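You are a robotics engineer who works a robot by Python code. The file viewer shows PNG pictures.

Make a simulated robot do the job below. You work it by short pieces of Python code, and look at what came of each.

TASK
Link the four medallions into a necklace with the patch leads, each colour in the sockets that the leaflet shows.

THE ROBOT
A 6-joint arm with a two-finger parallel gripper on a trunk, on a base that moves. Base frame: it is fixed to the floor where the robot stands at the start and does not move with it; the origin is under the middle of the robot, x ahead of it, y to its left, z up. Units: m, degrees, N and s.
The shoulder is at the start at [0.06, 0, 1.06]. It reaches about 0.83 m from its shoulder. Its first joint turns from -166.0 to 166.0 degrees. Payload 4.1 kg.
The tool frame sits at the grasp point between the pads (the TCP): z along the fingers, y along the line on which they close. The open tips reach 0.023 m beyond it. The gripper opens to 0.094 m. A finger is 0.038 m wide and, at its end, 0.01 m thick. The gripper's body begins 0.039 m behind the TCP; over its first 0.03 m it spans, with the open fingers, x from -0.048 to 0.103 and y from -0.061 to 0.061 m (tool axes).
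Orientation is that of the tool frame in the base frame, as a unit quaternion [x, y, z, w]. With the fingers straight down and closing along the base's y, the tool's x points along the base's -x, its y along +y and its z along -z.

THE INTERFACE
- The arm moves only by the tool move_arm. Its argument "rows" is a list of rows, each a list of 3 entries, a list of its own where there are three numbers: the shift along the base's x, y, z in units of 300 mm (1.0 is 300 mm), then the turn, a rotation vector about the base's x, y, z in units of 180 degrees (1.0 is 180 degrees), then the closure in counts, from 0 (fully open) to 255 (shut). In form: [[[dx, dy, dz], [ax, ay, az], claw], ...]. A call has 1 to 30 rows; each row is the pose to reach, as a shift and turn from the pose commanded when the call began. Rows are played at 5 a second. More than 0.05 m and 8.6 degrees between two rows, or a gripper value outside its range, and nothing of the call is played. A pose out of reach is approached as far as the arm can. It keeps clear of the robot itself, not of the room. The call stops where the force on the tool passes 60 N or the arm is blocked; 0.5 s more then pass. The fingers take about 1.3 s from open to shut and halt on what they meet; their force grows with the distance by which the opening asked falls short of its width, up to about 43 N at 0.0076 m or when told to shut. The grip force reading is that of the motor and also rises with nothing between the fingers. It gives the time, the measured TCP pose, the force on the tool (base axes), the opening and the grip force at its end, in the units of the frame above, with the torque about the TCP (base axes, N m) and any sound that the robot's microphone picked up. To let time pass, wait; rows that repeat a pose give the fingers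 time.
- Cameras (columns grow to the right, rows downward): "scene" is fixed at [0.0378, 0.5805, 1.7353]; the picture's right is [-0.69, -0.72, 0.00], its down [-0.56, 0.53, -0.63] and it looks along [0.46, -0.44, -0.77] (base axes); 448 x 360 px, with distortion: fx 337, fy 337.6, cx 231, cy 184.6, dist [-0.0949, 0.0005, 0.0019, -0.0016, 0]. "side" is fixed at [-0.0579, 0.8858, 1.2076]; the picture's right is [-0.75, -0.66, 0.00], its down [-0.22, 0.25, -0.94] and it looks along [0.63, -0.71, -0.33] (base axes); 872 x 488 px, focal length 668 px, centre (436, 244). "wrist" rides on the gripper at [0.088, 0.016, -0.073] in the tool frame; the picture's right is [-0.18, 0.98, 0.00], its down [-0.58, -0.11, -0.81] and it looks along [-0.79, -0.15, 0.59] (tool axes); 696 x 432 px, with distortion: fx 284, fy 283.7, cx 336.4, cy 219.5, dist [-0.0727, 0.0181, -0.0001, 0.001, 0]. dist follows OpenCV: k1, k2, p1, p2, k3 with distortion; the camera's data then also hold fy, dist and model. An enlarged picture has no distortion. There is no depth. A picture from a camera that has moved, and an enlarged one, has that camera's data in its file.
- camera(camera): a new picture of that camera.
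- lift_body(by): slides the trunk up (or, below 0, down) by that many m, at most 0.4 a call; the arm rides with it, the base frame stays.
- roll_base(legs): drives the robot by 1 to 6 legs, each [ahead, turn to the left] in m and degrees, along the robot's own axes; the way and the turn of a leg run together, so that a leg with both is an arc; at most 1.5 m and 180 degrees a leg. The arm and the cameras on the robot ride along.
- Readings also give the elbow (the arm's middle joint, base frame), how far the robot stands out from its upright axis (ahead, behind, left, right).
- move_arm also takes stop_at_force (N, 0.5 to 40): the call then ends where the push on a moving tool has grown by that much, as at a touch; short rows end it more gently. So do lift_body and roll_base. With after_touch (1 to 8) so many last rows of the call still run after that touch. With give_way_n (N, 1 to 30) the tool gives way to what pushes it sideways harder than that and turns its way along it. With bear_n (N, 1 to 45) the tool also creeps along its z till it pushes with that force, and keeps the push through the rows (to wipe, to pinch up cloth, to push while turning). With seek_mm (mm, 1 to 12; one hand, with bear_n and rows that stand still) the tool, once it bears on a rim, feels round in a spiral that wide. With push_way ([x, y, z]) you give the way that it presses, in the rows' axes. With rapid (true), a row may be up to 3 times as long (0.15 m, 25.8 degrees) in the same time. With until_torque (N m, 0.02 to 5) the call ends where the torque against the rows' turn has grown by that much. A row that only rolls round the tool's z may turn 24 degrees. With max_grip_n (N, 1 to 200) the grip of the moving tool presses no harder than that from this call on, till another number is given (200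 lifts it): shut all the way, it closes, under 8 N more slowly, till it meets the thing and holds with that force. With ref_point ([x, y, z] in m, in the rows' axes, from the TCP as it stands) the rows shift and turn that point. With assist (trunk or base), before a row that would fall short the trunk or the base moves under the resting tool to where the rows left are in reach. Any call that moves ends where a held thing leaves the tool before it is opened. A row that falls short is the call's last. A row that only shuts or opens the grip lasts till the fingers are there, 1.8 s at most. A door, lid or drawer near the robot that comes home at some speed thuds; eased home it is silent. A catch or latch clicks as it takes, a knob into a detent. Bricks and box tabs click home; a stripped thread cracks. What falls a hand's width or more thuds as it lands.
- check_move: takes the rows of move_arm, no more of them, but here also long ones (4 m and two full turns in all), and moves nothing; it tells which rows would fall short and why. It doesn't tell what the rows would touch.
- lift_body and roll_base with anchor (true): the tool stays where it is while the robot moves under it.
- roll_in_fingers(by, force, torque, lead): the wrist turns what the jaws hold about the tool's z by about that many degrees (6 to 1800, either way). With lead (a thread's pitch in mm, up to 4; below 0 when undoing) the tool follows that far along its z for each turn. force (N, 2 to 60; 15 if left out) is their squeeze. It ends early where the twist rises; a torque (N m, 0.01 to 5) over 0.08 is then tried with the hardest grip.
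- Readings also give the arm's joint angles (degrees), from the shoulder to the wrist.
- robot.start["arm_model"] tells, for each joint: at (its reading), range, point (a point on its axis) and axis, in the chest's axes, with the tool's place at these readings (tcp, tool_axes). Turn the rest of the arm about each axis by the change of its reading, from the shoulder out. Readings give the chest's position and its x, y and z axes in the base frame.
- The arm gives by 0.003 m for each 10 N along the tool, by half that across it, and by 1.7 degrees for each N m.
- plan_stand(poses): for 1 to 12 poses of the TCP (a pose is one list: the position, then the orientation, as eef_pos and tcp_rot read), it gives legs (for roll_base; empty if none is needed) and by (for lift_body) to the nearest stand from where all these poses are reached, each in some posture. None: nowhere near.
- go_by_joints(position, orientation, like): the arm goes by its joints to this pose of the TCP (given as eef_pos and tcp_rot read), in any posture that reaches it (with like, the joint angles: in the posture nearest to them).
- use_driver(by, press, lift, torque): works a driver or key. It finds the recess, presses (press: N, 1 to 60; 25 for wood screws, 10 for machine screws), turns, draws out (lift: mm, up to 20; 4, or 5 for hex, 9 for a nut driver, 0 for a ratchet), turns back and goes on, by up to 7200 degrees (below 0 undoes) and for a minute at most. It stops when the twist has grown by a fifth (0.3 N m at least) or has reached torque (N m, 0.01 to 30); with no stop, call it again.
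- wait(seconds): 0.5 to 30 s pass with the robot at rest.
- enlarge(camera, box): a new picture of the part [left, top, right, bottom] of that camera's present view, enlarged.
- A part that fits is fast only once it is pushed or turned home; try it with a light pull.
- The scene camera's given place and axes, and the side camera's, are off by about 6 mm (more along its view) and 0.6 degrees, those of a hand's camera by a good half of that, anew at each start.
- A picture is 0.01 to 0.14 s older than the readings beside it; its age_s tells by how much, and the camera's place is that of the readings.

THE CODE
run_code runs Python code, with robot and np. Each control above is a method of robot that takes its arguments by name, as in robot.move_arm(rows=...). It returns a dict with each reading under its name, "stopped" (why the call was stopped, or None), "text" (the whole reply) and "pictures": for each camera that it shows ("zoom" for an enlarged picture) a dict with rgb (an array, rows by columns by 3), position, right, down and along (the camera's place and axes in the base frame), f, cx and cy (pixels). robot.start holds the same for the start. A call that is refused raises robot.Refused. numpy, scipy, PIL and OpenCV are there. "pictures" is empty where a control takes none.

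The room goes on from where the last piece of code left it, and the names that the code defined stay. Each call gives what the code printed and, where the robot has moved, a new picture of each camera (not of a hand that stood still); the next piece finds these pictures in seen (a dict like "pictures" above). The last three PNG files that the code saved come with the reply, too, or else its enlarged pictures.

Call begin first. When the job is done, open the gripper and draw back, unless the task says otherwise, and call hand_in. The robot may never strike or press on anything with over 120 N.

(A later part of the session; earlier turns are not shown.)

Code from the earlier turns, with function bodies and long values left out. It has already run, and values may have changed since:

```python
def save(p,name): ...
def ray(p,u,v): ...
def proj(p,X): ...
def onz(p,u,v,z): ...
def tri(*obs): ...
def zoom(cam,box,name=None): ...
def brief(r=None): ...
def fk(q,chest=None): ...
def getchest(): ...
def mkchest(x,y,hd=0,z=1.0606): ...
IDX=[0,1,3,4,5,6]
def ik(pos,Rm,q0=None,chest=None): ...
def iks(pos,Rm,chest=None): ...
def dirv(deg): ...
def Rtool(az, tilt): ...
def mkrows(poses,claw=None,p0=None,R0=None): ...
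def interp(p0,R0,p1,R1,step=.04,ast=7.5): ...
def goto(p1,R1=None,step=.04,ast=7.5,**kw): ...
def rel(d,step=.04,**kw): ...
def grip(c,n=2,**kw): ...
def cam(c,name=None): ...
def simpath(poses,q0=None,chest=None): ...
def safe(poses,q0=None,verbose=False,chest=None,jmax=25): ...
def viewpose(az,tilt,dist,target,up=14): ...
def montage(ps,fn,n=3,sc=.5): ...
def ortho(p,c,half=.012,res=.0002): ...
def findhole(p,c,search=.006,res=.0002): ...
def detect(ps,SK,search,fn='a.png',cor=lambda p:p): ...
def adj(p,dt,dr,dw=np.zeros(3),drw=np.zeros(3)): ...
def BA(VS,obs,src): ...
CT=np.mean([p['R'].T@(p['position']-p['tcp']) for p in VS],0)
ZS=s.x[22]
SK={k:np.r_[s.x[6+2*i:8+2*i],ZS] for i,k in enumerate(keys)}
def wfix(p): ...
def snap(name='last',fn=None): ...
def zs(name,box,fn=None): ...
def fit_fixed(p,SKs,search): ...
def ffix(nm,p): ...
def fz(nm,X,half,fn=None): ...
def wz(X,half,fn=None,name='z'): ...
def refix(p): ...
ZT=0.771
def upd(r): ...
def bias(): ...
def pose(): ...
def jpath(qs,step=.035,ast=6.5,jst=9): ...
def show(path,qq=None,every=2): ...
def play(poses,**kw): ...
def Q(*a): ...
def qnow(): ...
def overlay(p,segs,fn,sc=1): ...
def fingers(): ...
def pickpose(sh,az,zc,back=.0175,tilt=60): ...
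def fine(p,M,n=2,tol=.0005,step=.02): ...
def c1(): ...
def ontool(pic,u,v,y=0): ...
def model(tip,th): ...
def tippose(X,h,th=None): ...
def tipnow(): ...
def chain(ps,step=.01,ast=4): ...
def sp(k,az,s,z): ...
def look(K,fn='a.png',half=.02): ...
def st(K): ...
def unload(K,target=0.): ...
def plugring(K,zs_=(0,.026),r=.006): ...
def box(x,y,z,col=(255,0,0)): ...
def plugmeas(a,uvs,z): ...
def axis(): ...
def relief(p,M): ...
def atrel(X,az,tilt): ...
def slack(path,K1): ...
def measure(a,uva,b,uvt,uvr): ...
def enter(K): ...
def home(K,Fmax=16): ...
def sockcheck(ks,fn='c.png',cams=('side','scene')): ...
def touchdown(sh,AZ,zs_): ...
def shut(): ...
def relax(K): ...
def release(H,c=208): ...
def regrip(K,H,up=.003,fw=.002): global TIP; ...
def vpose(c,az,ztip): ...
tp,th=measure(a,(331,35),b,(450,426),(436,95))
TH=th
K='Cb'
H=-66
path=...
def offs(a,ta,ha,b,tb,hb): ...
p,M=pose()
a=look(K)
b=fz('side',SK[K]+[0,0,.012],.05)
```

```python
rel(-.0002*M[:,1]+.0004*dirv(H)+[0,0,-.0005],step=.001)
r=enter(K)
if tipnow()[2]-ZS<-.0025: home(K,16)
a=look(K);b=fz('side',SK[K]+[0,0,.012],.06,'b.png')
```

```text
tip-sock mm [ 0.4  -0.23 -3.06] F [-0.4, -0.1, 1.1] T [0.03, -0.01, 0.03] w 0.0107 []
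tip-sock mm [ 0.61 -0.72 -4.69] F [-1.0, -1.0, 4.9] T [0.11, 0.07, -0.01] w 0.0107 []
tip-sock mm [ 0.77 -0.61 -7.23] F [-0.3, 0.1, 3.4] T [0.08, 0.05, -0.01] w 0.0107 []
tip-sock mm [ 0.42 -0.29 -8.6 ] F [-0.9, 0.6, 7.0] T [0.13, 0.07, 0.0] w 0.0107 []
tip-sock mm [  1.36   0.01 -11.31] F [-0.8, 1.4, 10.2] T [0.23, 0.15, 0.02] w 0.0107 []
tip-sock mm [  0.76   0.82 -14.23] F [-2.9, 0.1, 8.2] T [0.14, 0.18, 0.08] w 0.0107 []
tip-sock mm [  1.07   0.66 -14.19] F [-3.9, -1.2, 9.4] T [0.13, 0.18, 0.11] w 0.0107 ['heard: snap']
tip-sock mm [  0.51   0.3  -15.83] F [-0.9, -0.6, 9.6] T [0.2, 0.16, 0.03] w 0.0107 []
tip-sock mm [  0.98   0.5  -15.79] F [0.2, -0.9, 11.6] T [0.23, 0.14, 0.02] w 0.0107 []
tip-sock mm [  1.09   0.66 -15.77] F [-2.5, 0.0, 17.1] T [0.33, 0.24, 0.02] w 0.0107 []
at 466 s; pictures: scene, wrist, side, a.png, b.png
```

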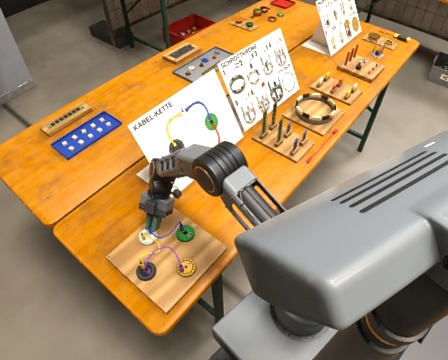

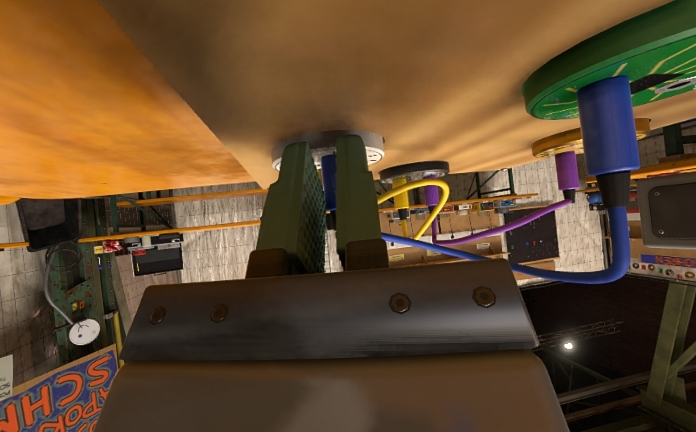

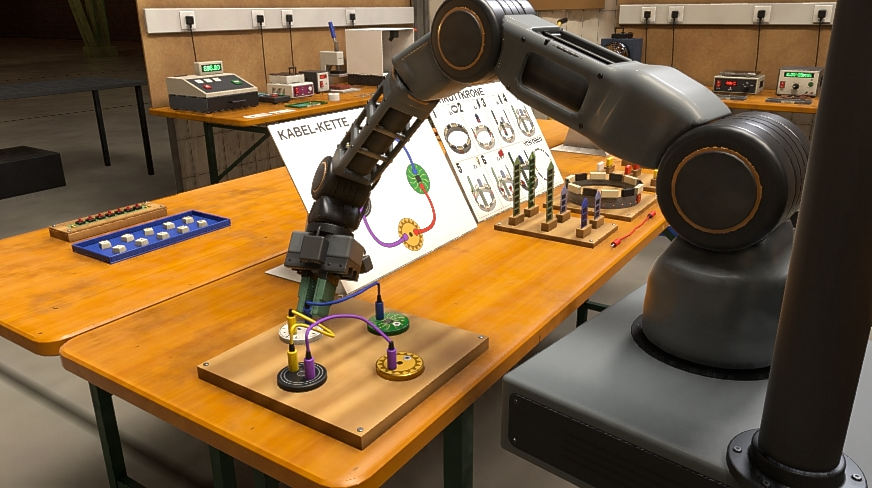

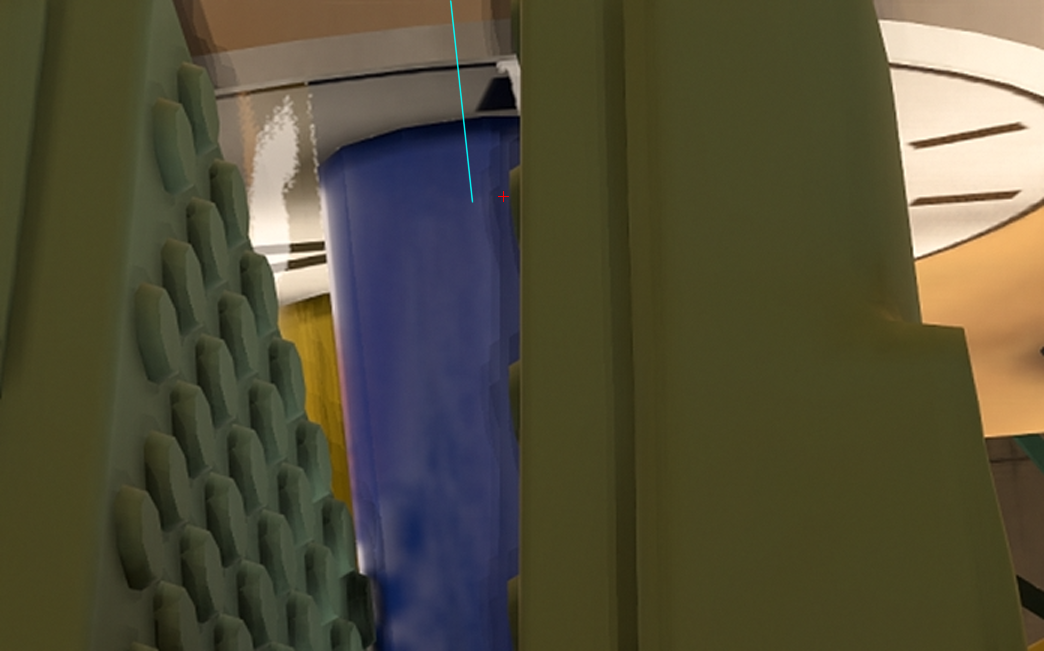

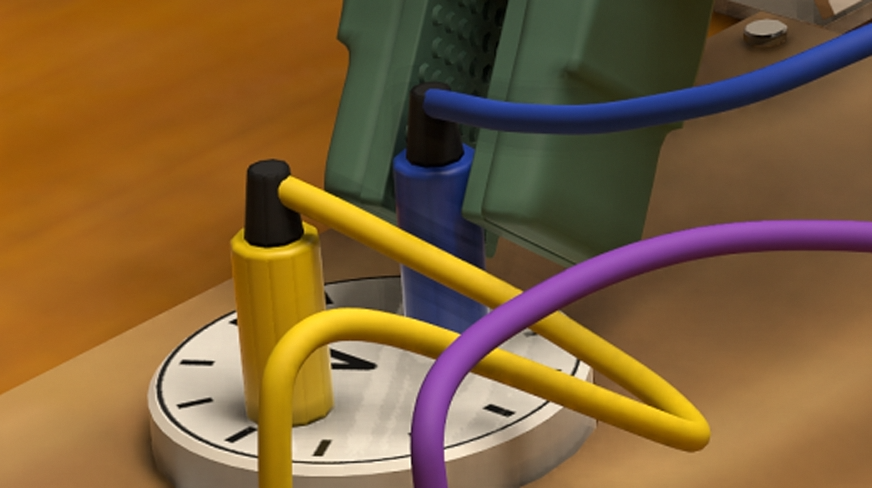

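```python
relax(K)
grip(200,n=2);rel(.018*dirv(H)+[0,0,.012],step=.005);rel(.01*dirv(H-40)+[0,0,.10],step=.015);brief()
path=chain([(np.array([.57,.28,1.0]),Rtool(-110,-5)),(np.array([.36,.25,1.10]),Rtool(180,0))],step=.03,ast=6);print(safe(path));play(path);brief()
b=fz('side',np.array([.55,.37,.82]),.16,'b.png')
TIP=np.array([.003,0,.049]);TH=31
tests=[('redv',np.array([.49,-.26,.795]),Rtool(97,0)),('redpick',np.array([.53,.12,.8]),Rtool(97,60))]+[('Gr%d'%h,*tippose(SK['Gr'],h)) for h in(160,175)]+[('p2',np.array([.585,.14,.8]),Rtool(-70,55))]+[('Er%d'%h,*tippose(SK['Er'],h,35)) for h in(-125,-145,-170)]
for ch in[(0.0,0.0,0,1.06),(0.03,-0.05,0,1.06),(0.0,0.35,0,1.06),(-0.05,0.40,0,1.0)]:
    C=mkchest(*ch);print(ch)
    for k,p,M in tests:
        print(' ',k,[list(q.round().astype(int)[IDX].tolist()) for q in iks(p,M,C)])
```

```text
tip-sock mm [  1.47   0.28 -15.22] F [-2.1, 0.5, 6.8] T [0.17, 0.08, 0.05] w 0.0107 []
tip-sock mm [  0.25   0.66 -16.21] F [-0.9, 0.4, 5.3] T [0.12, 0.06, 0.01] w 0.0107 []
tip-sock mm [  0.97   0.52 -14.75] F [1.0, 0.5, 3.2] T [0.08, 0.05, -0.03] w 0.0107 []
tip-sock mm [  1.41   0.08 -14.51] F [0.4, -0.2, 3.3] T [0.07, 0.0, -0.01] w 0.0107 []
tip-sock mm [  0.83   0.13 -14.94] F [0.1, 0.5, 0.5] T [0.03, 0.02, 0.03] w 0.0107 []
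t 473.7 pos [0.6493 0.3253 0.937 ] F [1.1, 1.4, 0.1] T [0.0, 0.0, -0.01] w 0.0205 gf 0.1 q [1.5, 48.5, 0.0, 75.7, 32.7, 75.7, -129.8] stop None
(True, array([ -0.3235, -26.253 ,   0.    , 135.9501,   0.0106,  70.3009,
        -0.1272]), np.float64(8.21561871823097))
t 478.3 pos [0.3574 0.2504 1.0996] F [0.3, 0.3, 0.4] T [-0.04, -0.01, 0.02] w 0.0205 gf 0.1 q [-0.7, -26.6, 0.0, 136.4, -0.1, 70.1, 0.5] stop None
(0.0, 0.0, 0, 1.06)
  redv [[31, 53, 90, 0, 37, 52]]
  redpick [[4, 64, 88, -114, -69, -150], [4, 64, 88, 66, 69, 30]]
  Gr160 [[-41, 50, 91, 127, -35, -75], [-41, 50, 91, -53, 35, 105]]
  Gr175 [[-39, 47, 97, 119, -24, -81], [-39, 47, 97, -61, 24, 99]]
  p2 [[-30, 69, 70, -59, 70, -43], [-30, 69, 70, 121, -70, 137]]
  Er-125 [[-37, 41, 112, 124, 13, -140], [-37, 41, 112, -56, -13, 40]]
  Er-145 [[-43, 41, 113, 27, -10, -20], [-43, 41, 113, -153, 10, 160]]
  Er-170 [[-50, 43, 108, 91, -21, -57], [-50, 43, 108, -89, 21, 123]]
(0.03, -0.05, 0, 1.06)
  redv [[28, 47, 103, 0, 30, 55]]
  redpick [[-2, 61, 96, -107, -65, -154], [-2, 61, 96, 73, 65, 26]]
  Gr160 [[-48, 52, 87, 131, -39, -74], [-48, 52, 87, -49, 39, 106]]
  Gr175 [[-46, 49, 94, 123, -28, -80], [-46, 49, 94, -57, 28, 100]]
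  p2 [[-36, 70, 70, -55, 73, -41], [-36, 70, 70, 125, -73, 139]]
  Er-125 [[-44, 42, 110, 139, 9, -148], [-44, 42, 110, -41, -9, 32]]
  Er-145 [[-50, 43, 110, 55, -11, -42], [-50, 43, 110, -125, 11, 138]]
  Er-170 [[-57, 46, 103, 103, -25, -63], [-57, 46, 103, -77, 25, 117]]
(0.0, 0.35, 0, 1.06)
  redv []
  redpick [[38, 89, 32, 39, 106, 39], [38, 89, 32, -141, -106, -141]]
  Gr160 [[3, 36, 121, 51, -11, -35], [3, 36, 121, -129, 11, 145]]
  Gr175 [[7, 36, 122, -8, -9, 6]]
  p2 [[9, 61, 91, -96, 46, -35], [9, 61, 91, 84, -46, 145]]
  Er-125 [[17, 35, 127, 81, 33, -148], [17, 35, 127, -99, -34, 32]]
  Er-145 [[13, 32, 134, 113, 28, -158], [13, 32, 134, -67, -28, 21]]
  Er-170 [[4, 31, 140, -19, -26, 5]]
(-0.05, 0.4, 0, 1.0)
  redv []
  redpick []
  Gr160 [[9, 33, 110, -41, 8, 50], [9, 33, 110, 139, -8, -130]]
  Gr175 [[13, 33, 110, 35, 7, -42], [13, 33, 110, -145, -7, 138]]
  p2 [[13, 59, 78, -86, 43, -55], [13, 59, 78, 94, -43, 125]]
  Er-125 [[22, 32, 114, 59, 41, -125], [22, 32, 114, -121, -41, 55]]
  Er-145 [[19, 27, 123, 77, 28, -124], [19, 27, 123, -103, -28, 56]]
  Er-170 [[12, 24, 130, 119, 14, -138], [12, 24, 130, -61, -14, 42]]
at 478 s; pictures: scene, wrist, side, b.png
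```

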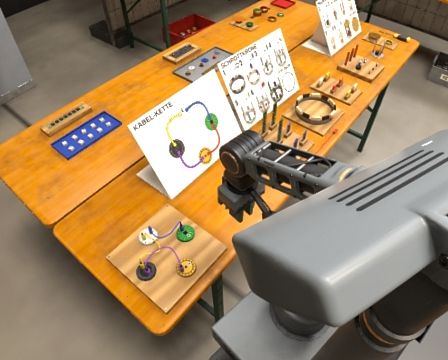

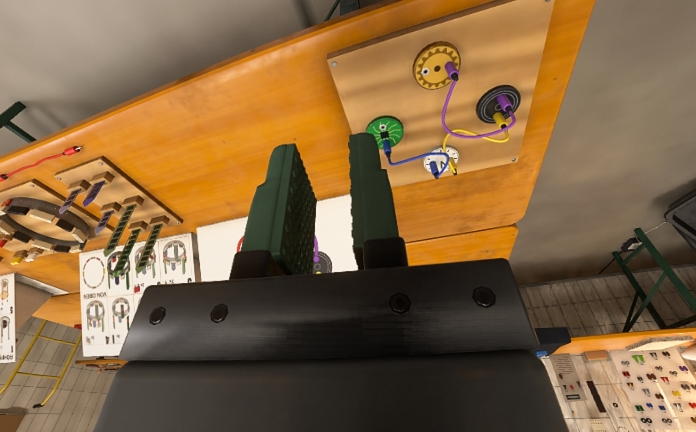

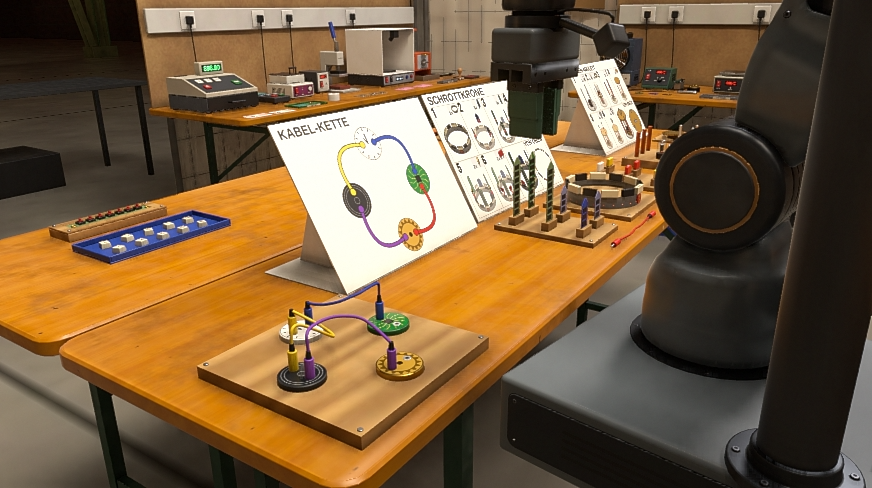

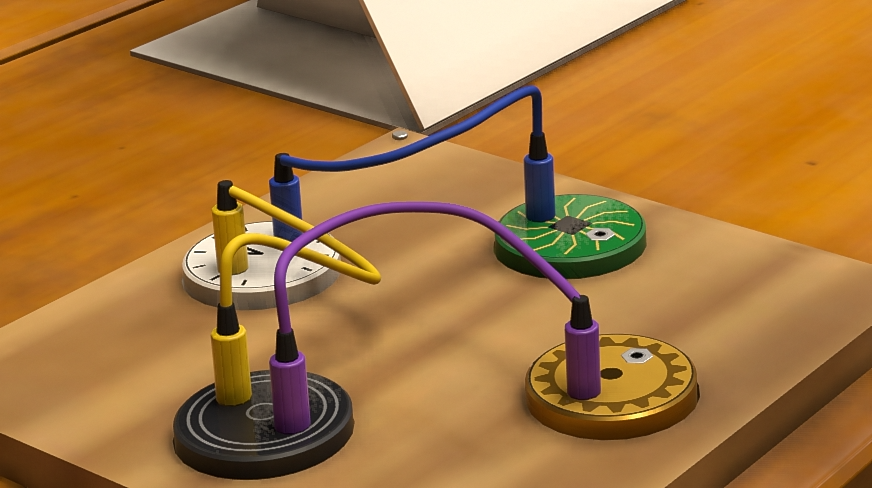

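```python
goto([.32,.25,1.12],Rtool(180,0))
r=upd(robot.roll_base(legs=[[0,76],[-0.275,0],[0,-76]]));brief();print(r['robot x, y, heading'],r['chest position'])
grip(100)
path=chain([(np.array([.36,-.12,1.08]),Rtool(140,5)),(np.array([.44,-.27,.97]),Rtool(97,25))],step=.03,ast=6);print(safe(path));play(path);brief()
a=snap('r1')
```

```text
t 487.6 pos [ 0.2543 -0.0158  1.1181] F [0.0, -0.2, 0.1] T [-0.02, -0.01, -0.02] w 0.0205 gf 0.0 q [0.3, -35.5, 0.0, 138.5, 0.2, 77.0, -1.0] stop None
[0.0104, -0.0137, -0.6] [0.0093, -0.0124, 1.06]
(True, array([40.5607, 34.8707,  0.    , 90.4378, 17.0432, 74.5124, 34.4418]), np.float64(5.234779872463847))
t 492.2 pos [ 0.4399 -0.2721  0.9678] F [-0.2, 1.2, 0.0] T [-0.02, -0.04, 0.0] w 0.0577 gf 0.0 q [40.7, 35.4, 0.0, 90.0, 17.1, 74.8, 34.6] stop None
at 492 s; pictures: scene, wrist, side
```

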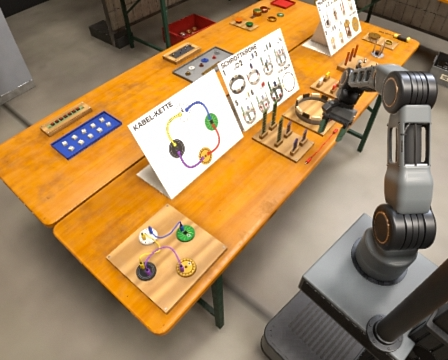

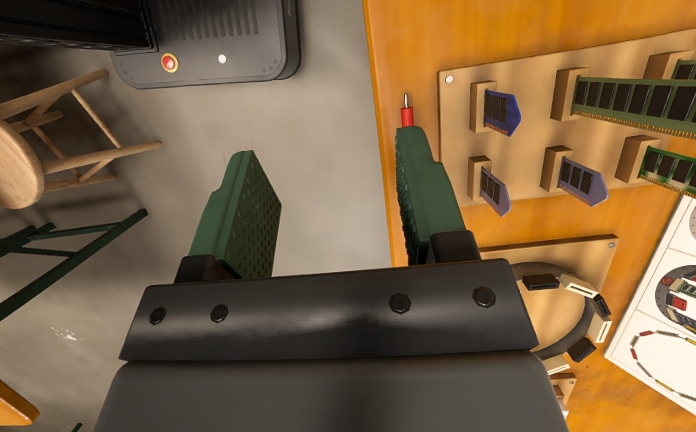

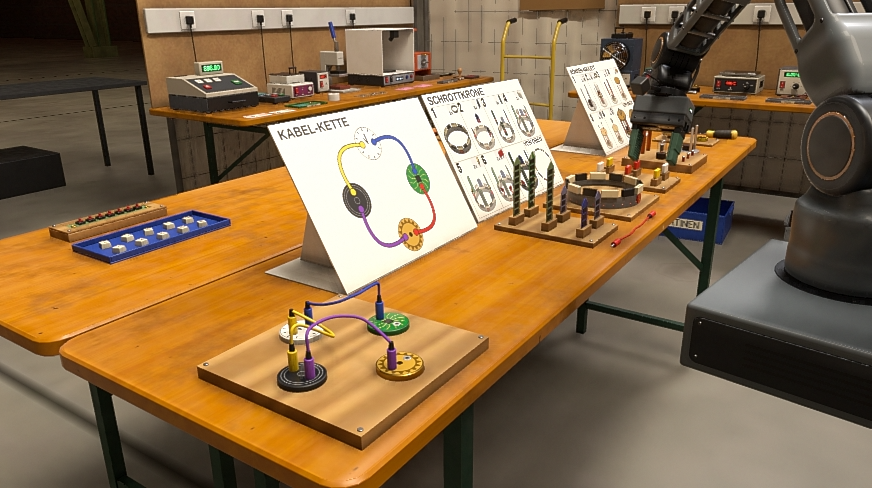

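```python
grip(0);a=snap('r1','a.png')
goto([.48,-.30,.97],Rtool(97,25));brief();a2=snap('r2')
b=fz('side',np.array([.53,-.27,.81]),.13,'b.png')
```

```text
t 494.2 pos [ 0.4788 -0.2998  0.9699] F [-0.3, 0.1, 0.1] T [0.01, -0.05, 0.01] w 0.094 gf 0.0 q [40.1, 43.5, 0.0, 75.5, 16.7, 80.4, 36.4] stop None
at 494 s; pictures: scene, wrist, side, a.png, b.png
```

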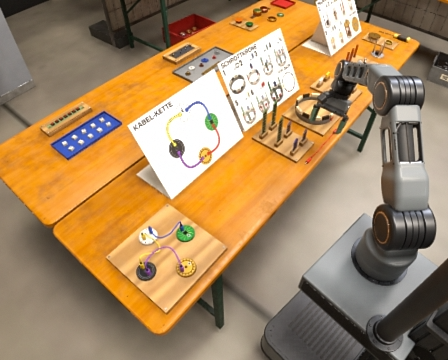

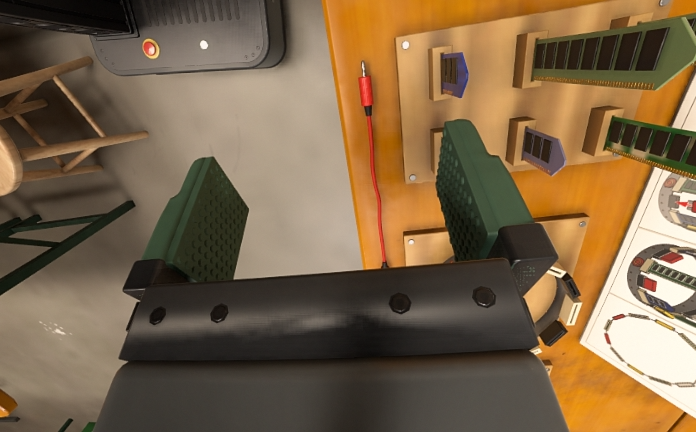

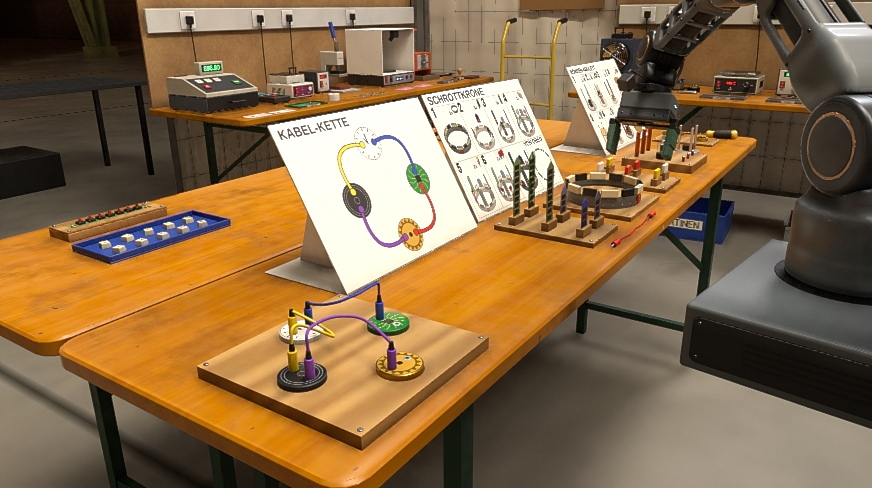

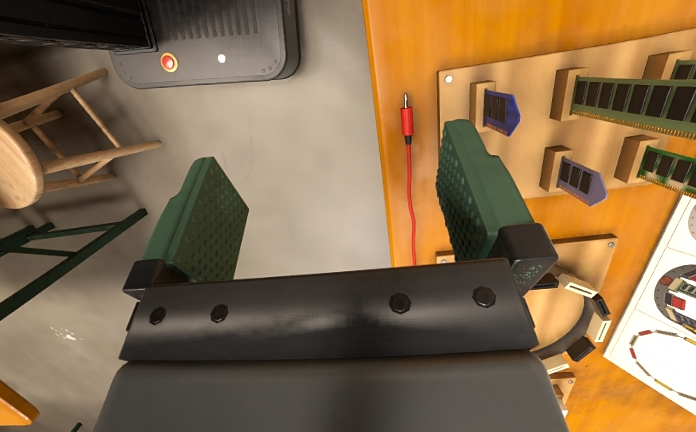

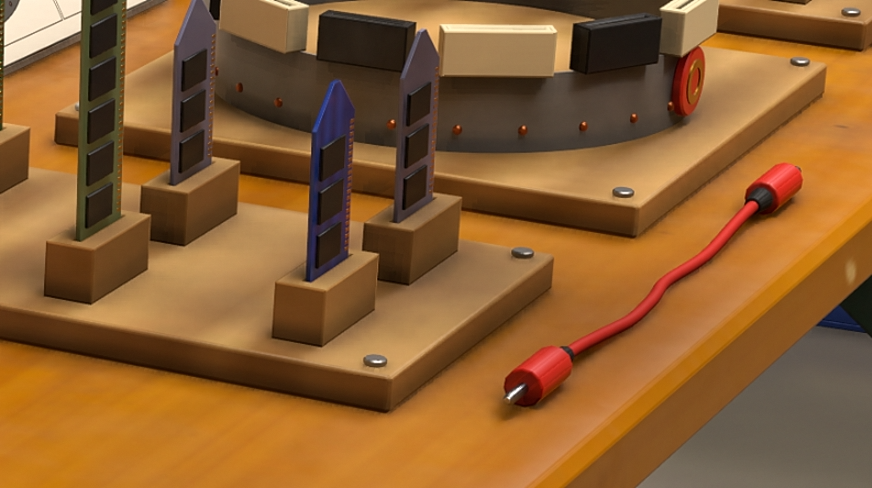

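```python
print('tip',tri((a,405,93),(a2,363,61),(b,507,401)))
for nm,ua,ub,uc in[('ram1',(521,116),(469,77),(336,80)),('screw',(449,79),(406,45),(375,360))]: print(nm,tri((a,*ua),(a2,*ub),(b,*uc)))
print('ram2',tri((ffix('scene',seen['scene']),302,133),(b,422,31)))
for uv in[(365,77),(367,106),(369,116),(384,262)]: print('red',onz(a2,*uv,ZT+.006))
for uv in[(396,38),(405,184)]: print('stand',onz(a2,*uv,ZT+.013))
for uv in[(327,10),(355,220)]: print('edge',onz(a2,*uv,ZT))
```

```text
tip (array([ 0.494 , -0.2449,  0.7761]), [0.0008, 0.0011, 0.0017])
ram1 (array([ 0.563 , -0.2556,  0.8595]), [0.0018, 0.0013, 0.0026])
screw (array([ 0.5313, -0.2333,  0.7838]), [0.0011, 0.0009, 0.0019])
ram2 (array([ 0.5527, -0.2823,  0.8706]), [0.0049, 0.0049])
red [ 0.4967 -0.2578  0.777 ]
red [ 0.4988 -0.2839  0.777 ]
red [ 0.5009 -0.2934  0.777 ]
red [ 0.5232 -0.473   0.777 ]
stand [ 0.5231 -0.2271  0.784 ]
stand [ 0.5401 -0.363   0.784 ]
edge [ 0.4631 -0.202   0.771 ]
edge [ 0.4862 -0.4147  0.771 ]
at 494 s; pictures: none, as the robot has not moved
```

```python
AZ=95.5;cen=np.array([.4975,-.271,ZT+.006])
grip(190)
path=chain([(np.array([.485,-.275,.94]),Rtool(AZ,0)),vpose(cen,AZ,ZT+.07),vpose(cen,AZ,ZT+.025)],step=.012,ast=5);print(safe(path));r=play(path,stop_at_force=3);brief()
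a=wz(cen,.05,'a.png');b=fz('side',cen+[0.02,0,.04],.13,'b.png')
```

```text
(True, array([30.5441, 49.3813,  0.    , 91.8214,  0.0056, 38.8011, 53.4272]), np.float64(6.0023478262691725))
t 502.6 pos [ 0.4963 -0.2698  0.8206] F [-0.1, 0.2, 0.6] T [-0.03, -0.01, 0.0] w 0.0243 gf 0.0 q [30.4, 49.1, 0.0, 92.1, 0.1, 38.7, 53.4] stop None
at 503 s; pictures: scene, wrist, side, a.png, b.png
```

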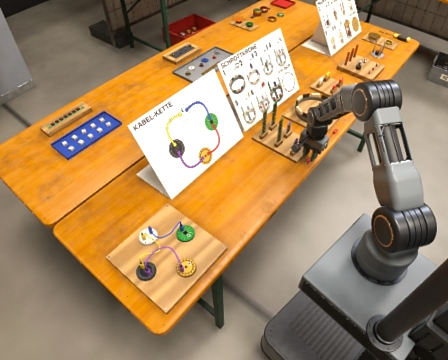

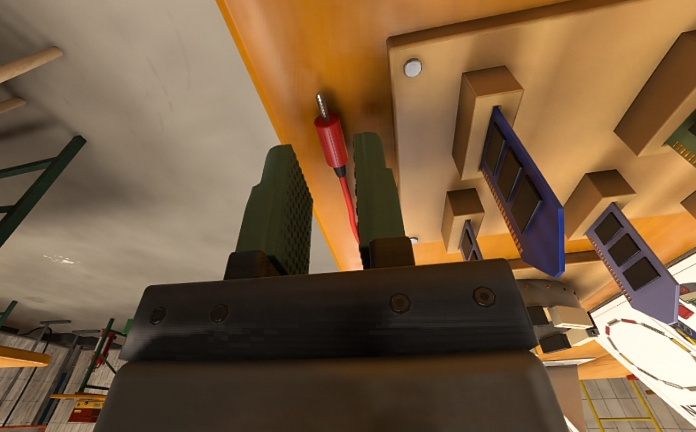

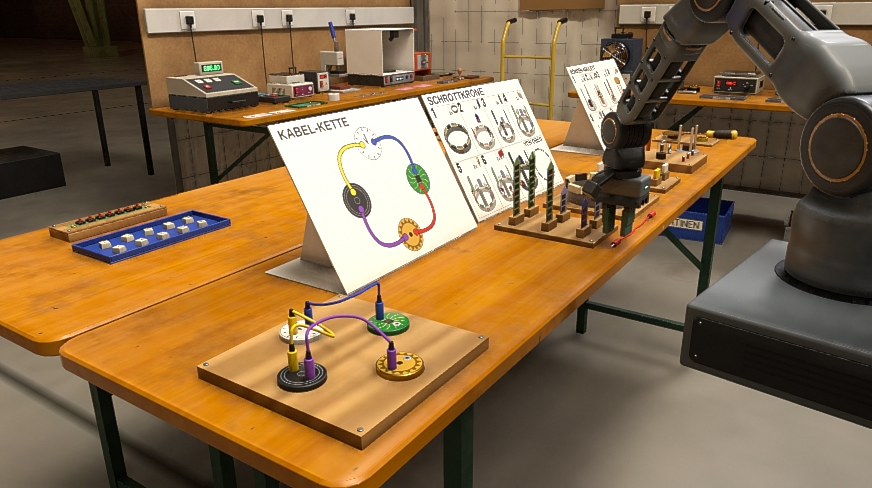

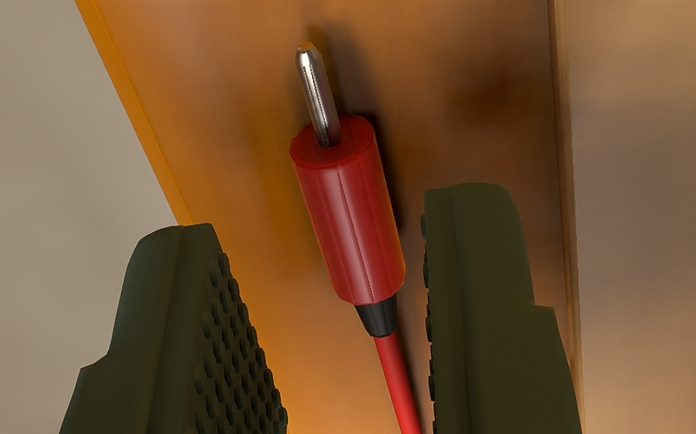

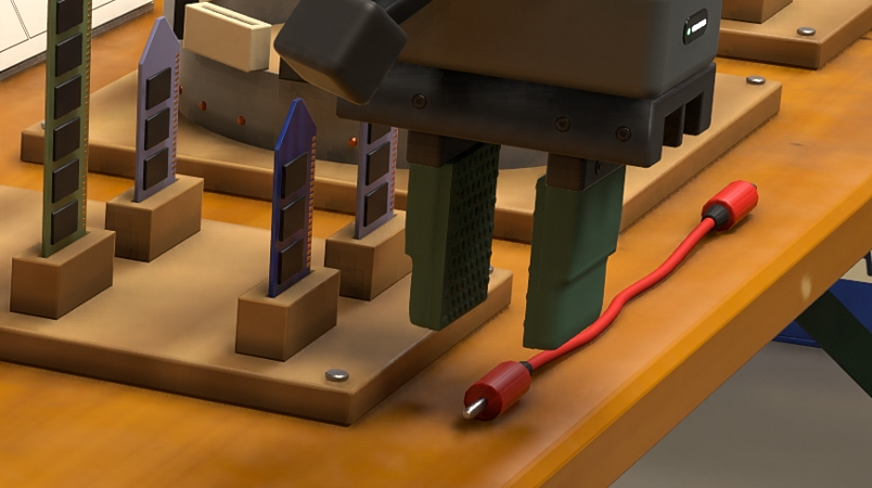

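```python
t=onz(a,306,45,ZT+.006);s_=onz(a,332,141,ZT+.006);e_=onz(a,380,325,ZT+.006);print(t,s_,e_)
X=tri((seen['wrist'] if False else snap(),563,277),(b,298,98));p,M=pose();print(X,M.T@(X[0]-p))
cen=s_-.013*dirv(AZ)
r=goto(*vpose(cen,AZ,ZT+.006),step=.003,stop_at_force=2.5)
if not r['stopped']:
    r=rel([0,0,-.010],step=.001,stop_at_force=2.5);brief();print(pose()[0]-[0,0,.023])
b=fz('side',cen+[0.02,0,.04],.13,'b.png')
```

```text
[ 0.4946 -0.2431  0.777 ] [ 0.4963 -0.2569  0.777 ] [ 0.5004 -0.292   0.777 ]
(array([ 0.5531, -0.2414,  0.8644]), [0.001, 0.001]) [ 0.0226  0.0584 -0.0433]
STOPPED stopped in row 8: the force on the tool changed by as much as was asked; the commanded pose now lies on the row's line, as far along as the tool got
t 506.8 pos [ 0.4967 -0.2704  0.793 ] F [1.5, -0.8, 0.9] T [0.0, 0.03, 0.0] w 0.0243 gf 0.1 q [30.5, 52.7, 0.0, 91.1, 0.1, 36.2, 53.3] stop stopped in row 8: the force on the tool changed by as much as was asked; the commanded pose now lies on the row's line, as far along as the tool got
[ 0.4962 -0.27    0.7707]
at 507 s; pictures: scene, wrist, side, b.png
```

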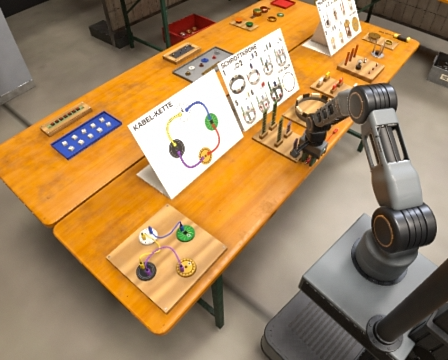

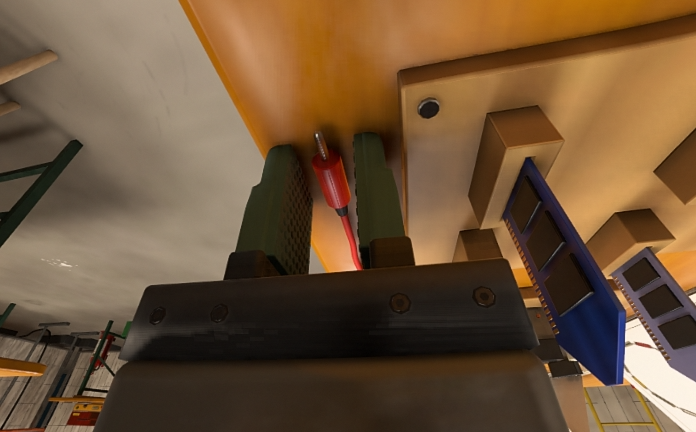

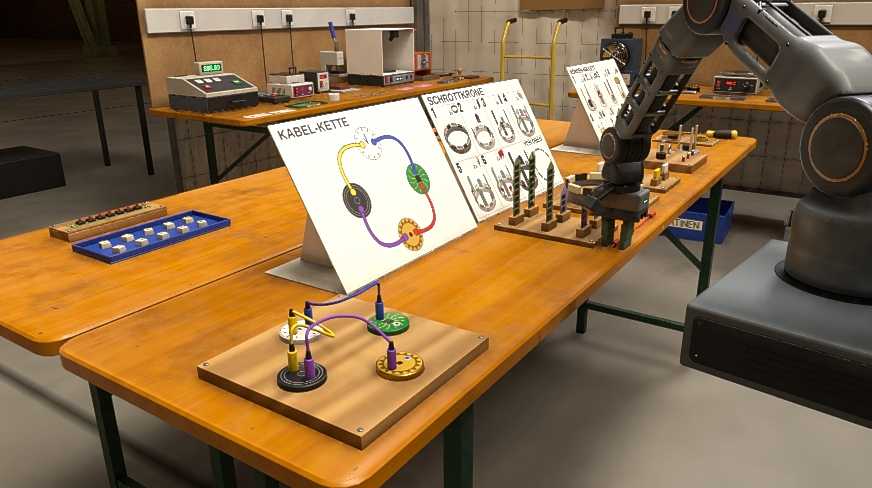

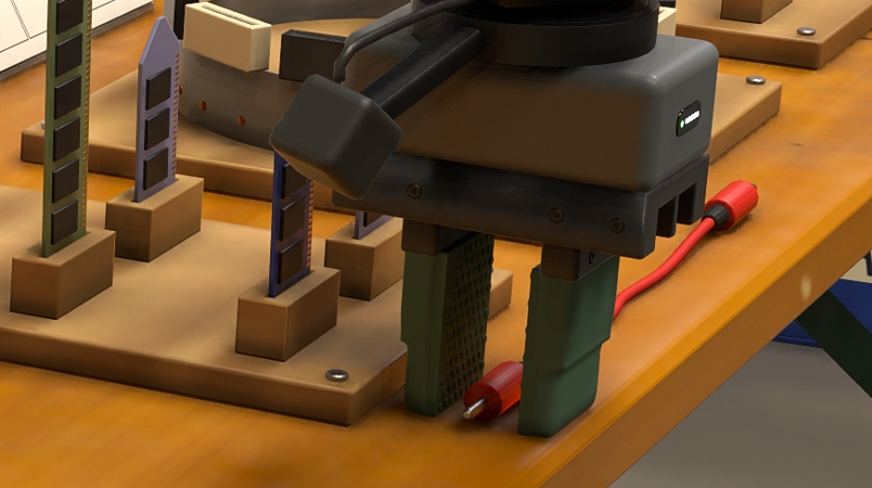

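```python
rel([0,0,.0007]);grip(210,n=1);grip(255,n=3);brief()
zz=ZT+.023
path=chain([(np.array([.490,-.270,zz+.02]),Rtool(AZ,0)),(np.array([.484,-.20,zz+.025]),Rtool(AZ,0)),(np.array([.482,-.08,zz+.025]),Rtool(92,0)),(np.array([.50,.03,zz+.025]),Rtool(85,0)),(np.array([.53,.14,zz+.015]),Rtool(85,0)),(np.array([.531,.15,zz+.005]),Rtool(85,0))],step=.012,ast=4)
print(safe(path));r=play(path,stop_at_force=4);brief()
if not r['stopped']:
    r=rel([0,0,-.009],step=.001,stop_at_force=2.5);rel([0,0,.0005]);grip(170);rel([0,0,.08],step=.02);brief()
b=fz('side',np.array([.52,.05,.777]),.17,'b.png')
```

```text
t 509.3 pos [ 0.4966 -0.2707  0.7938] F [0.9, -0.8, -0.5] T [0.0, 0.01, -0.01] w 0.0104 gf 42.6 q [30.5, 52.6, 0.0, 91.2, 0.1, 36.2, 53.8] stop None
(True, array([-19.973 ,  50.7774,   0.    ,  93.782 ,   0.0058,  35.4445,
       114.4442]), np.float64(2.2271275760284084))
t 528.2 pos [0.5302 0.1504 0.7977] F [-0.5, -0.1, 0.4] T [0.01, 0.0, -0.01] w 0.0104 gf 43.7 q [-20.2, 50.9, 0.0, 93.8, -0.1, 35.4, 114.5] stop None
STOPPED stopped in row 7: the force on the tool changed by as much as was asked; the commanded pose now lies on the row's line, as far along as the tool got
t 532.9 pos [0.5287 0.1512 0.874 ] F [-0.6, -0.6, 0.0] T [0.0, 0.01, 0.02] w 0.0314 gf 0.0 q [-20.2, 41.1, 0.0, 95.6, -0.1, 43.3, 115.1] stop None
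at 533 s; pictures: scene, wrist, side, b.png
```

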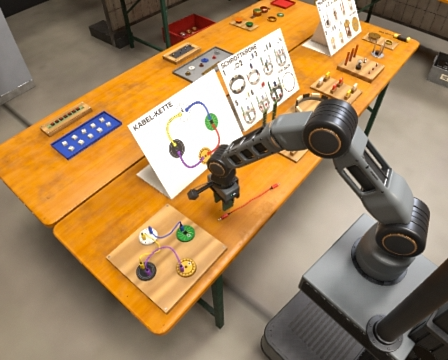

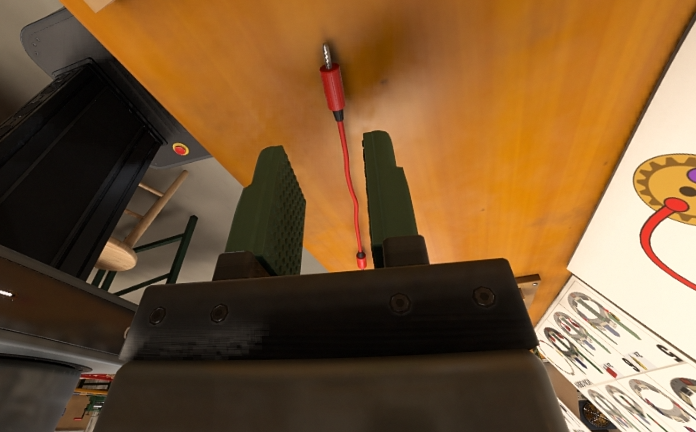

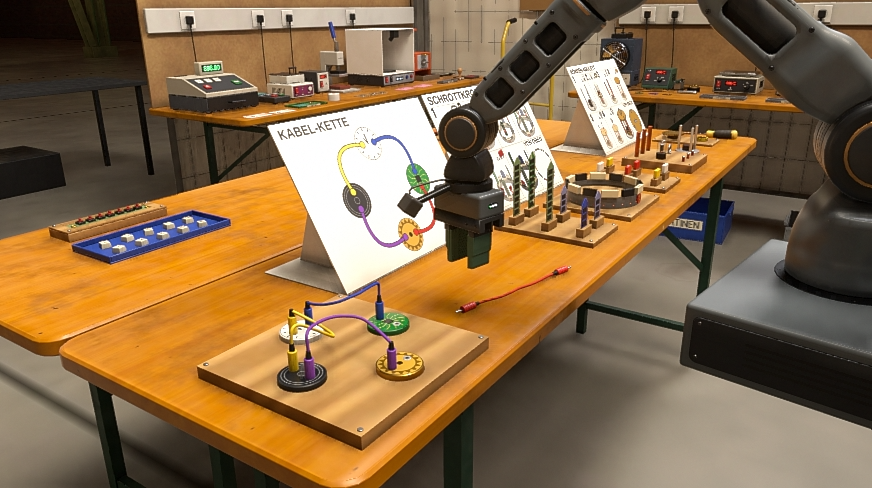

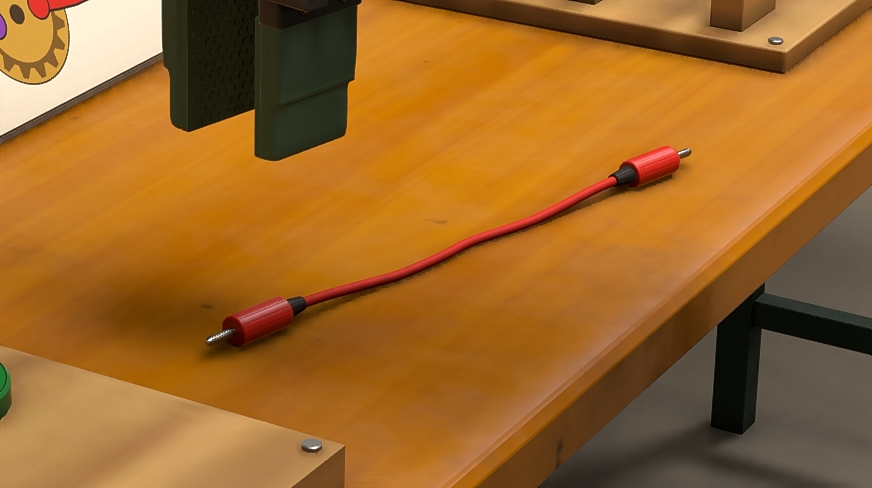

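```python
t=onz(b,208,342,ZT+.006);e_=onz(b,305,302,ZT+.006);AZ=np.degrees(np.arctan2(*(t-e_)[[1,0]]));sh=t-.0135*dirv(AZ);print(t,e_,AZ)
TILT=60;BACK=.0195
path=chain([pickpose(sh,AZ,ZT+.08,BACK,TILT),pickpose(sh,AZ,ZT+.02,BACK,TILT)],step=.02,ast=4);print(safe(path));play(path);brief()
a=wz(sh-.006*dirv(AZ),.04,'a.png')
```

```text
[0.5318 0.1758 0.777 ] [0.5263 0.1258 0.777 ] 83.75199905019107
(True, array([  0.3607,  55.9111,   0.    , 101.6382,  82.3446,  60.4729,
        25.8998]), np.float64(6.876582744195446))
t 537.2 pos [0.5246 0.1316 0.8179] F [-0.3, 0.2, 0.6] T [-0.01, -0.03, 0.02] w 0.0314 gf 0.1 q [0.4, 56.1, 0.0, 101.9, 82.6, 60.5, 25.0] stop None
at 537 s; pictures: scene, wrist, side, a.png
```

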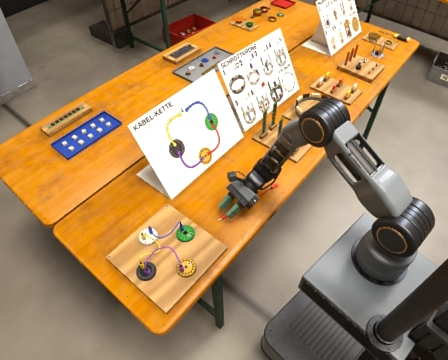

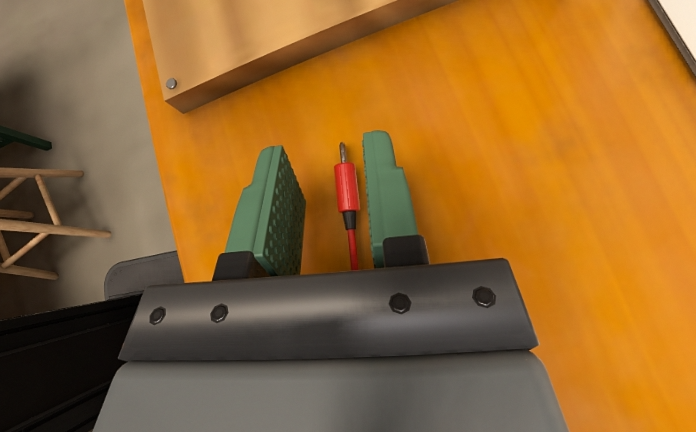

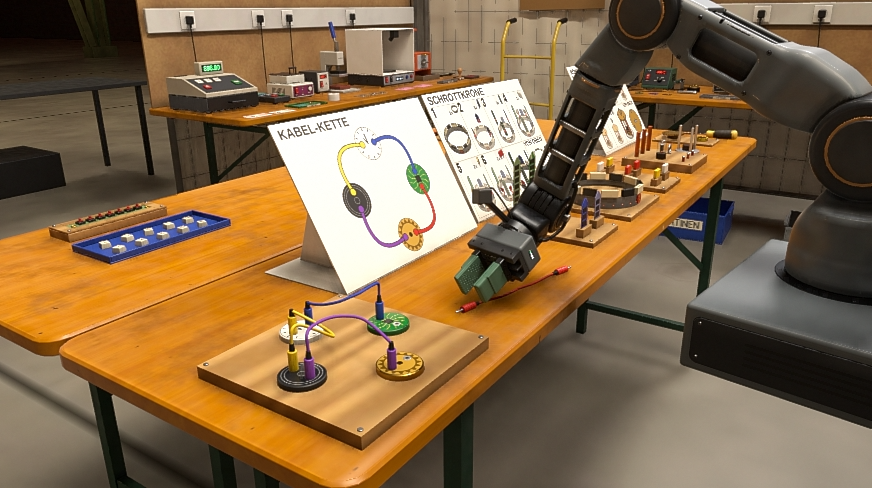

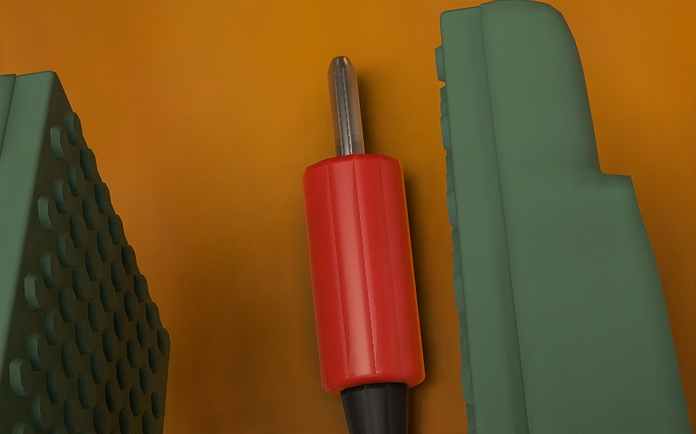

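```python
sh,AZ=plugmeas(a,[(341,57),(351,165),(374,383)],ZT+.006)
r=touchdown(sh,AZ,ZT)
rel(dirv(AZ-90)*((sh-c1())@dirv(AZ-90))*.7+[0,0,.0003]);shut()
p,M=pose();TIP=M.T@(sh+.0135*dirv(AZ)-p);TIP[1]=0;TH=30;print(TIP*1000)
a=wz(sh-.006*dirv(AZ),.04,'c.png')
rel([0,0,.03],step=.01)
path=chain([(np.array([.525,.10,.92]),Rtool(84,40)),(np.array([.52,.06,1.03]),Rtool(80,10)),tippose([.53,.14,.95],62)],step=.02,ast=4)
print(safe(path));play(path);r=upd(robot.wait(seconds=2));brief()
p,M=pose()
b=fz('side',p+M@np.array([-.01,0,.025]),.06,'b.png');a=wz(p+M@np.array([-.005,0,.03]),.035,'a.png')
```

```text
sh [0.5317 0.1626 0.777 ] az 84.1 len 25.9 13.2 back 20.8 tool [array([-13.5,   3.7,  59. ]), array([-20.1,   3.7,  47.6]), array([-33. ,   3.9,  25.1])]
STOPPED stopped in row 6: the force on the tool changed by as much as was asked; the commanded pose now lies on the row's line, as far along as the tool got
t 540.6 pos [0.53   0.1317 0.7986] F [0.8, 0.5, 1.4] T [0.01, 0.05, -0.02] w 0.0314 gf 0.1 q [0.3, 59.6, 0.0, 98.7, 82.0, 60.3, 25.0] stop stopped in row 6: the force on the tool changed by as much as was asked; the commanded pose now lies on the row's line, as far along as the tool got
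c1 [0.5305 0.1423 0.7706] back 0.020331306647852283 lat -0.0008790763369397359
t 543.3 pos [0.5298 0.1317 0.7986] F [-0.8, -0.1, 0.3] T [0.03, -0.03, 0.0] w 0.0103 gf 43.0 q [0.3, 59.6, 0.0, 98.7, 82.0, 60.3, 25.1] stop None
[0.5305 0.1423 0.7707]
[ 3.5251  0.     49.0301]
(True, array([-26.5393,  45.4866,   0.    ,  68.7993, -17.0784,  90.7174,
       147.6089]), np.float64(6.350849928668055))
t 551.6 pos [0.5406 0.1591 0.9937] F [0.2, -0.5, -1.2] T [0.0, -0.03, -0.02] w 0.0103 gf 42.4 q [-26.6, 45.6, 0.0, 68.7, -17.1, 90.5, 147.9] stop None
at 552 s; pictures: scene, wrist, side, c.png, b.png, a.png
```

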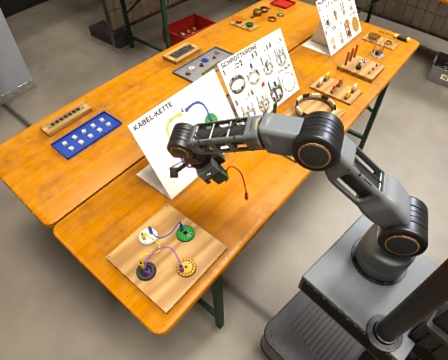

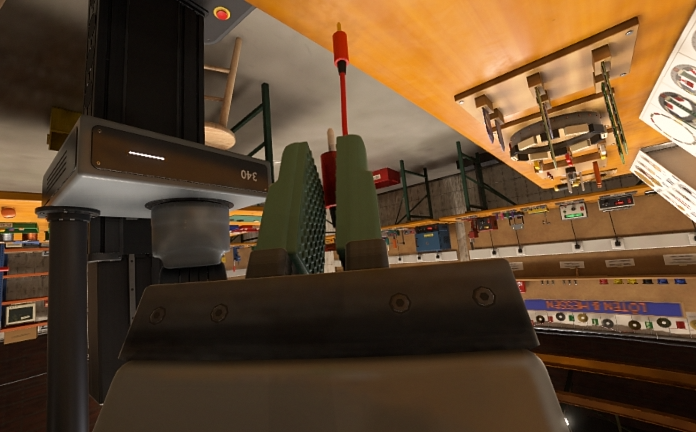

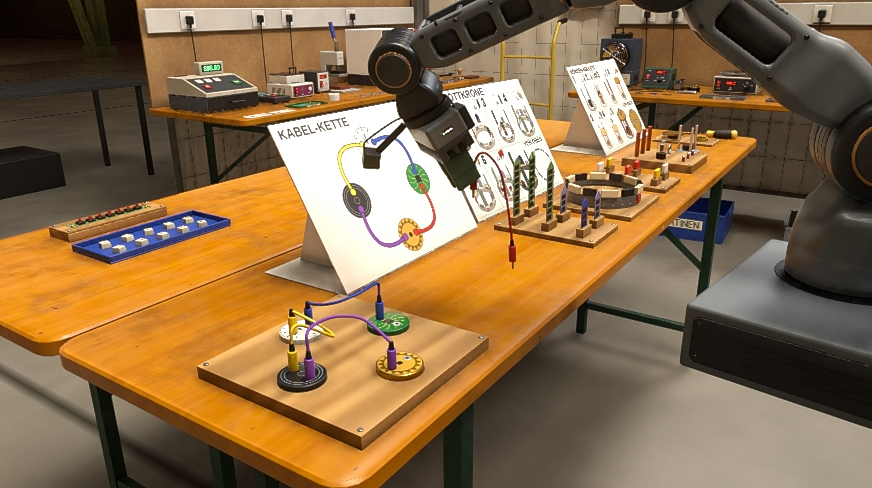

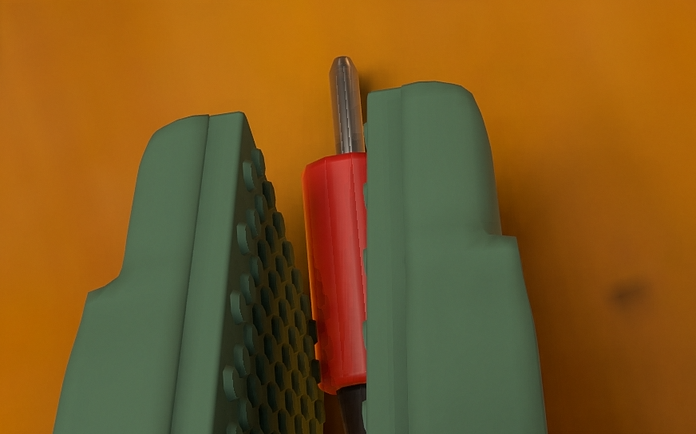

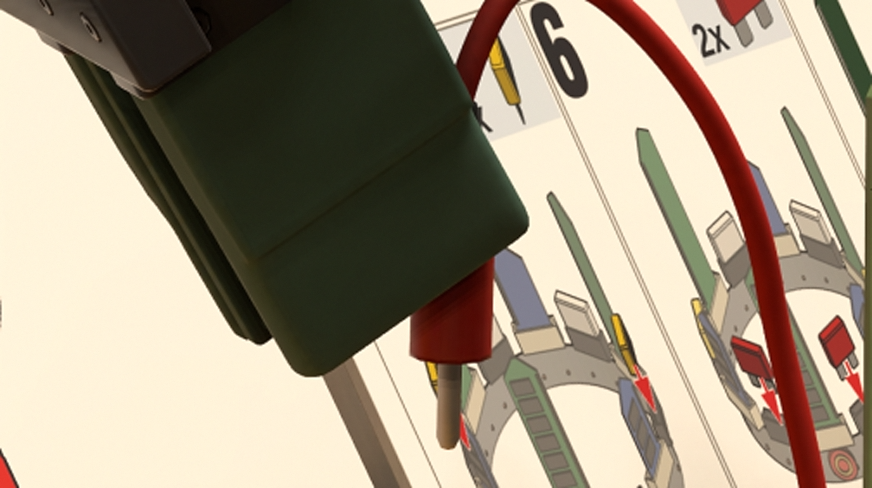

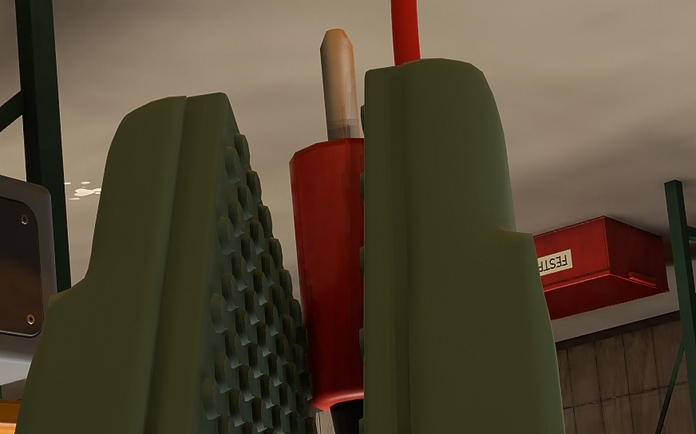

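```python
tp,th=measure(a,(335,31),b,(448,448),(457,100))
TIP=tp.copy();TH=30.7;K='Gr';H=160
ims=[]
for s,z,h in[(.155,.15,72),(.152,.128,72),(.125,.115,72),(.09,.098,80),(.06,.09,130),(.03,.075,160),(0,.055,160)]:
    path=chain([tippose(sp(K,-109,s,ZT+z),h)],step=.006,ast=3)
    assert safe(path)[0]
    r=play(path,stop_at_force=5)
    ims.append(fz('side',np.array([.53,.2,.82]),.17))
    if r['stopped']:break
montage(ims,'a.png',3,.5);brief()
c=fz('scene',np.array([.54,.2,.80]),.2,'c.png')
```

```text
tip [ 3.096   0.1254 50.6888] [0.0001, 0.0001] theta 30.62226890420133 len 0.05010536883916016
t 570.2 pos [0.521  0.2995 0.8691] F [0.2, 0.2, 0.2] T [0.02, 0.02, 0.0] w 0.0103 gf 43.0 q [-43.6, 46.6, 0.0, 91.5, -48.5, 37.4, 101.4] stop None
at 571 s; pictures: scene, wrist, side, a.png, c.png
```

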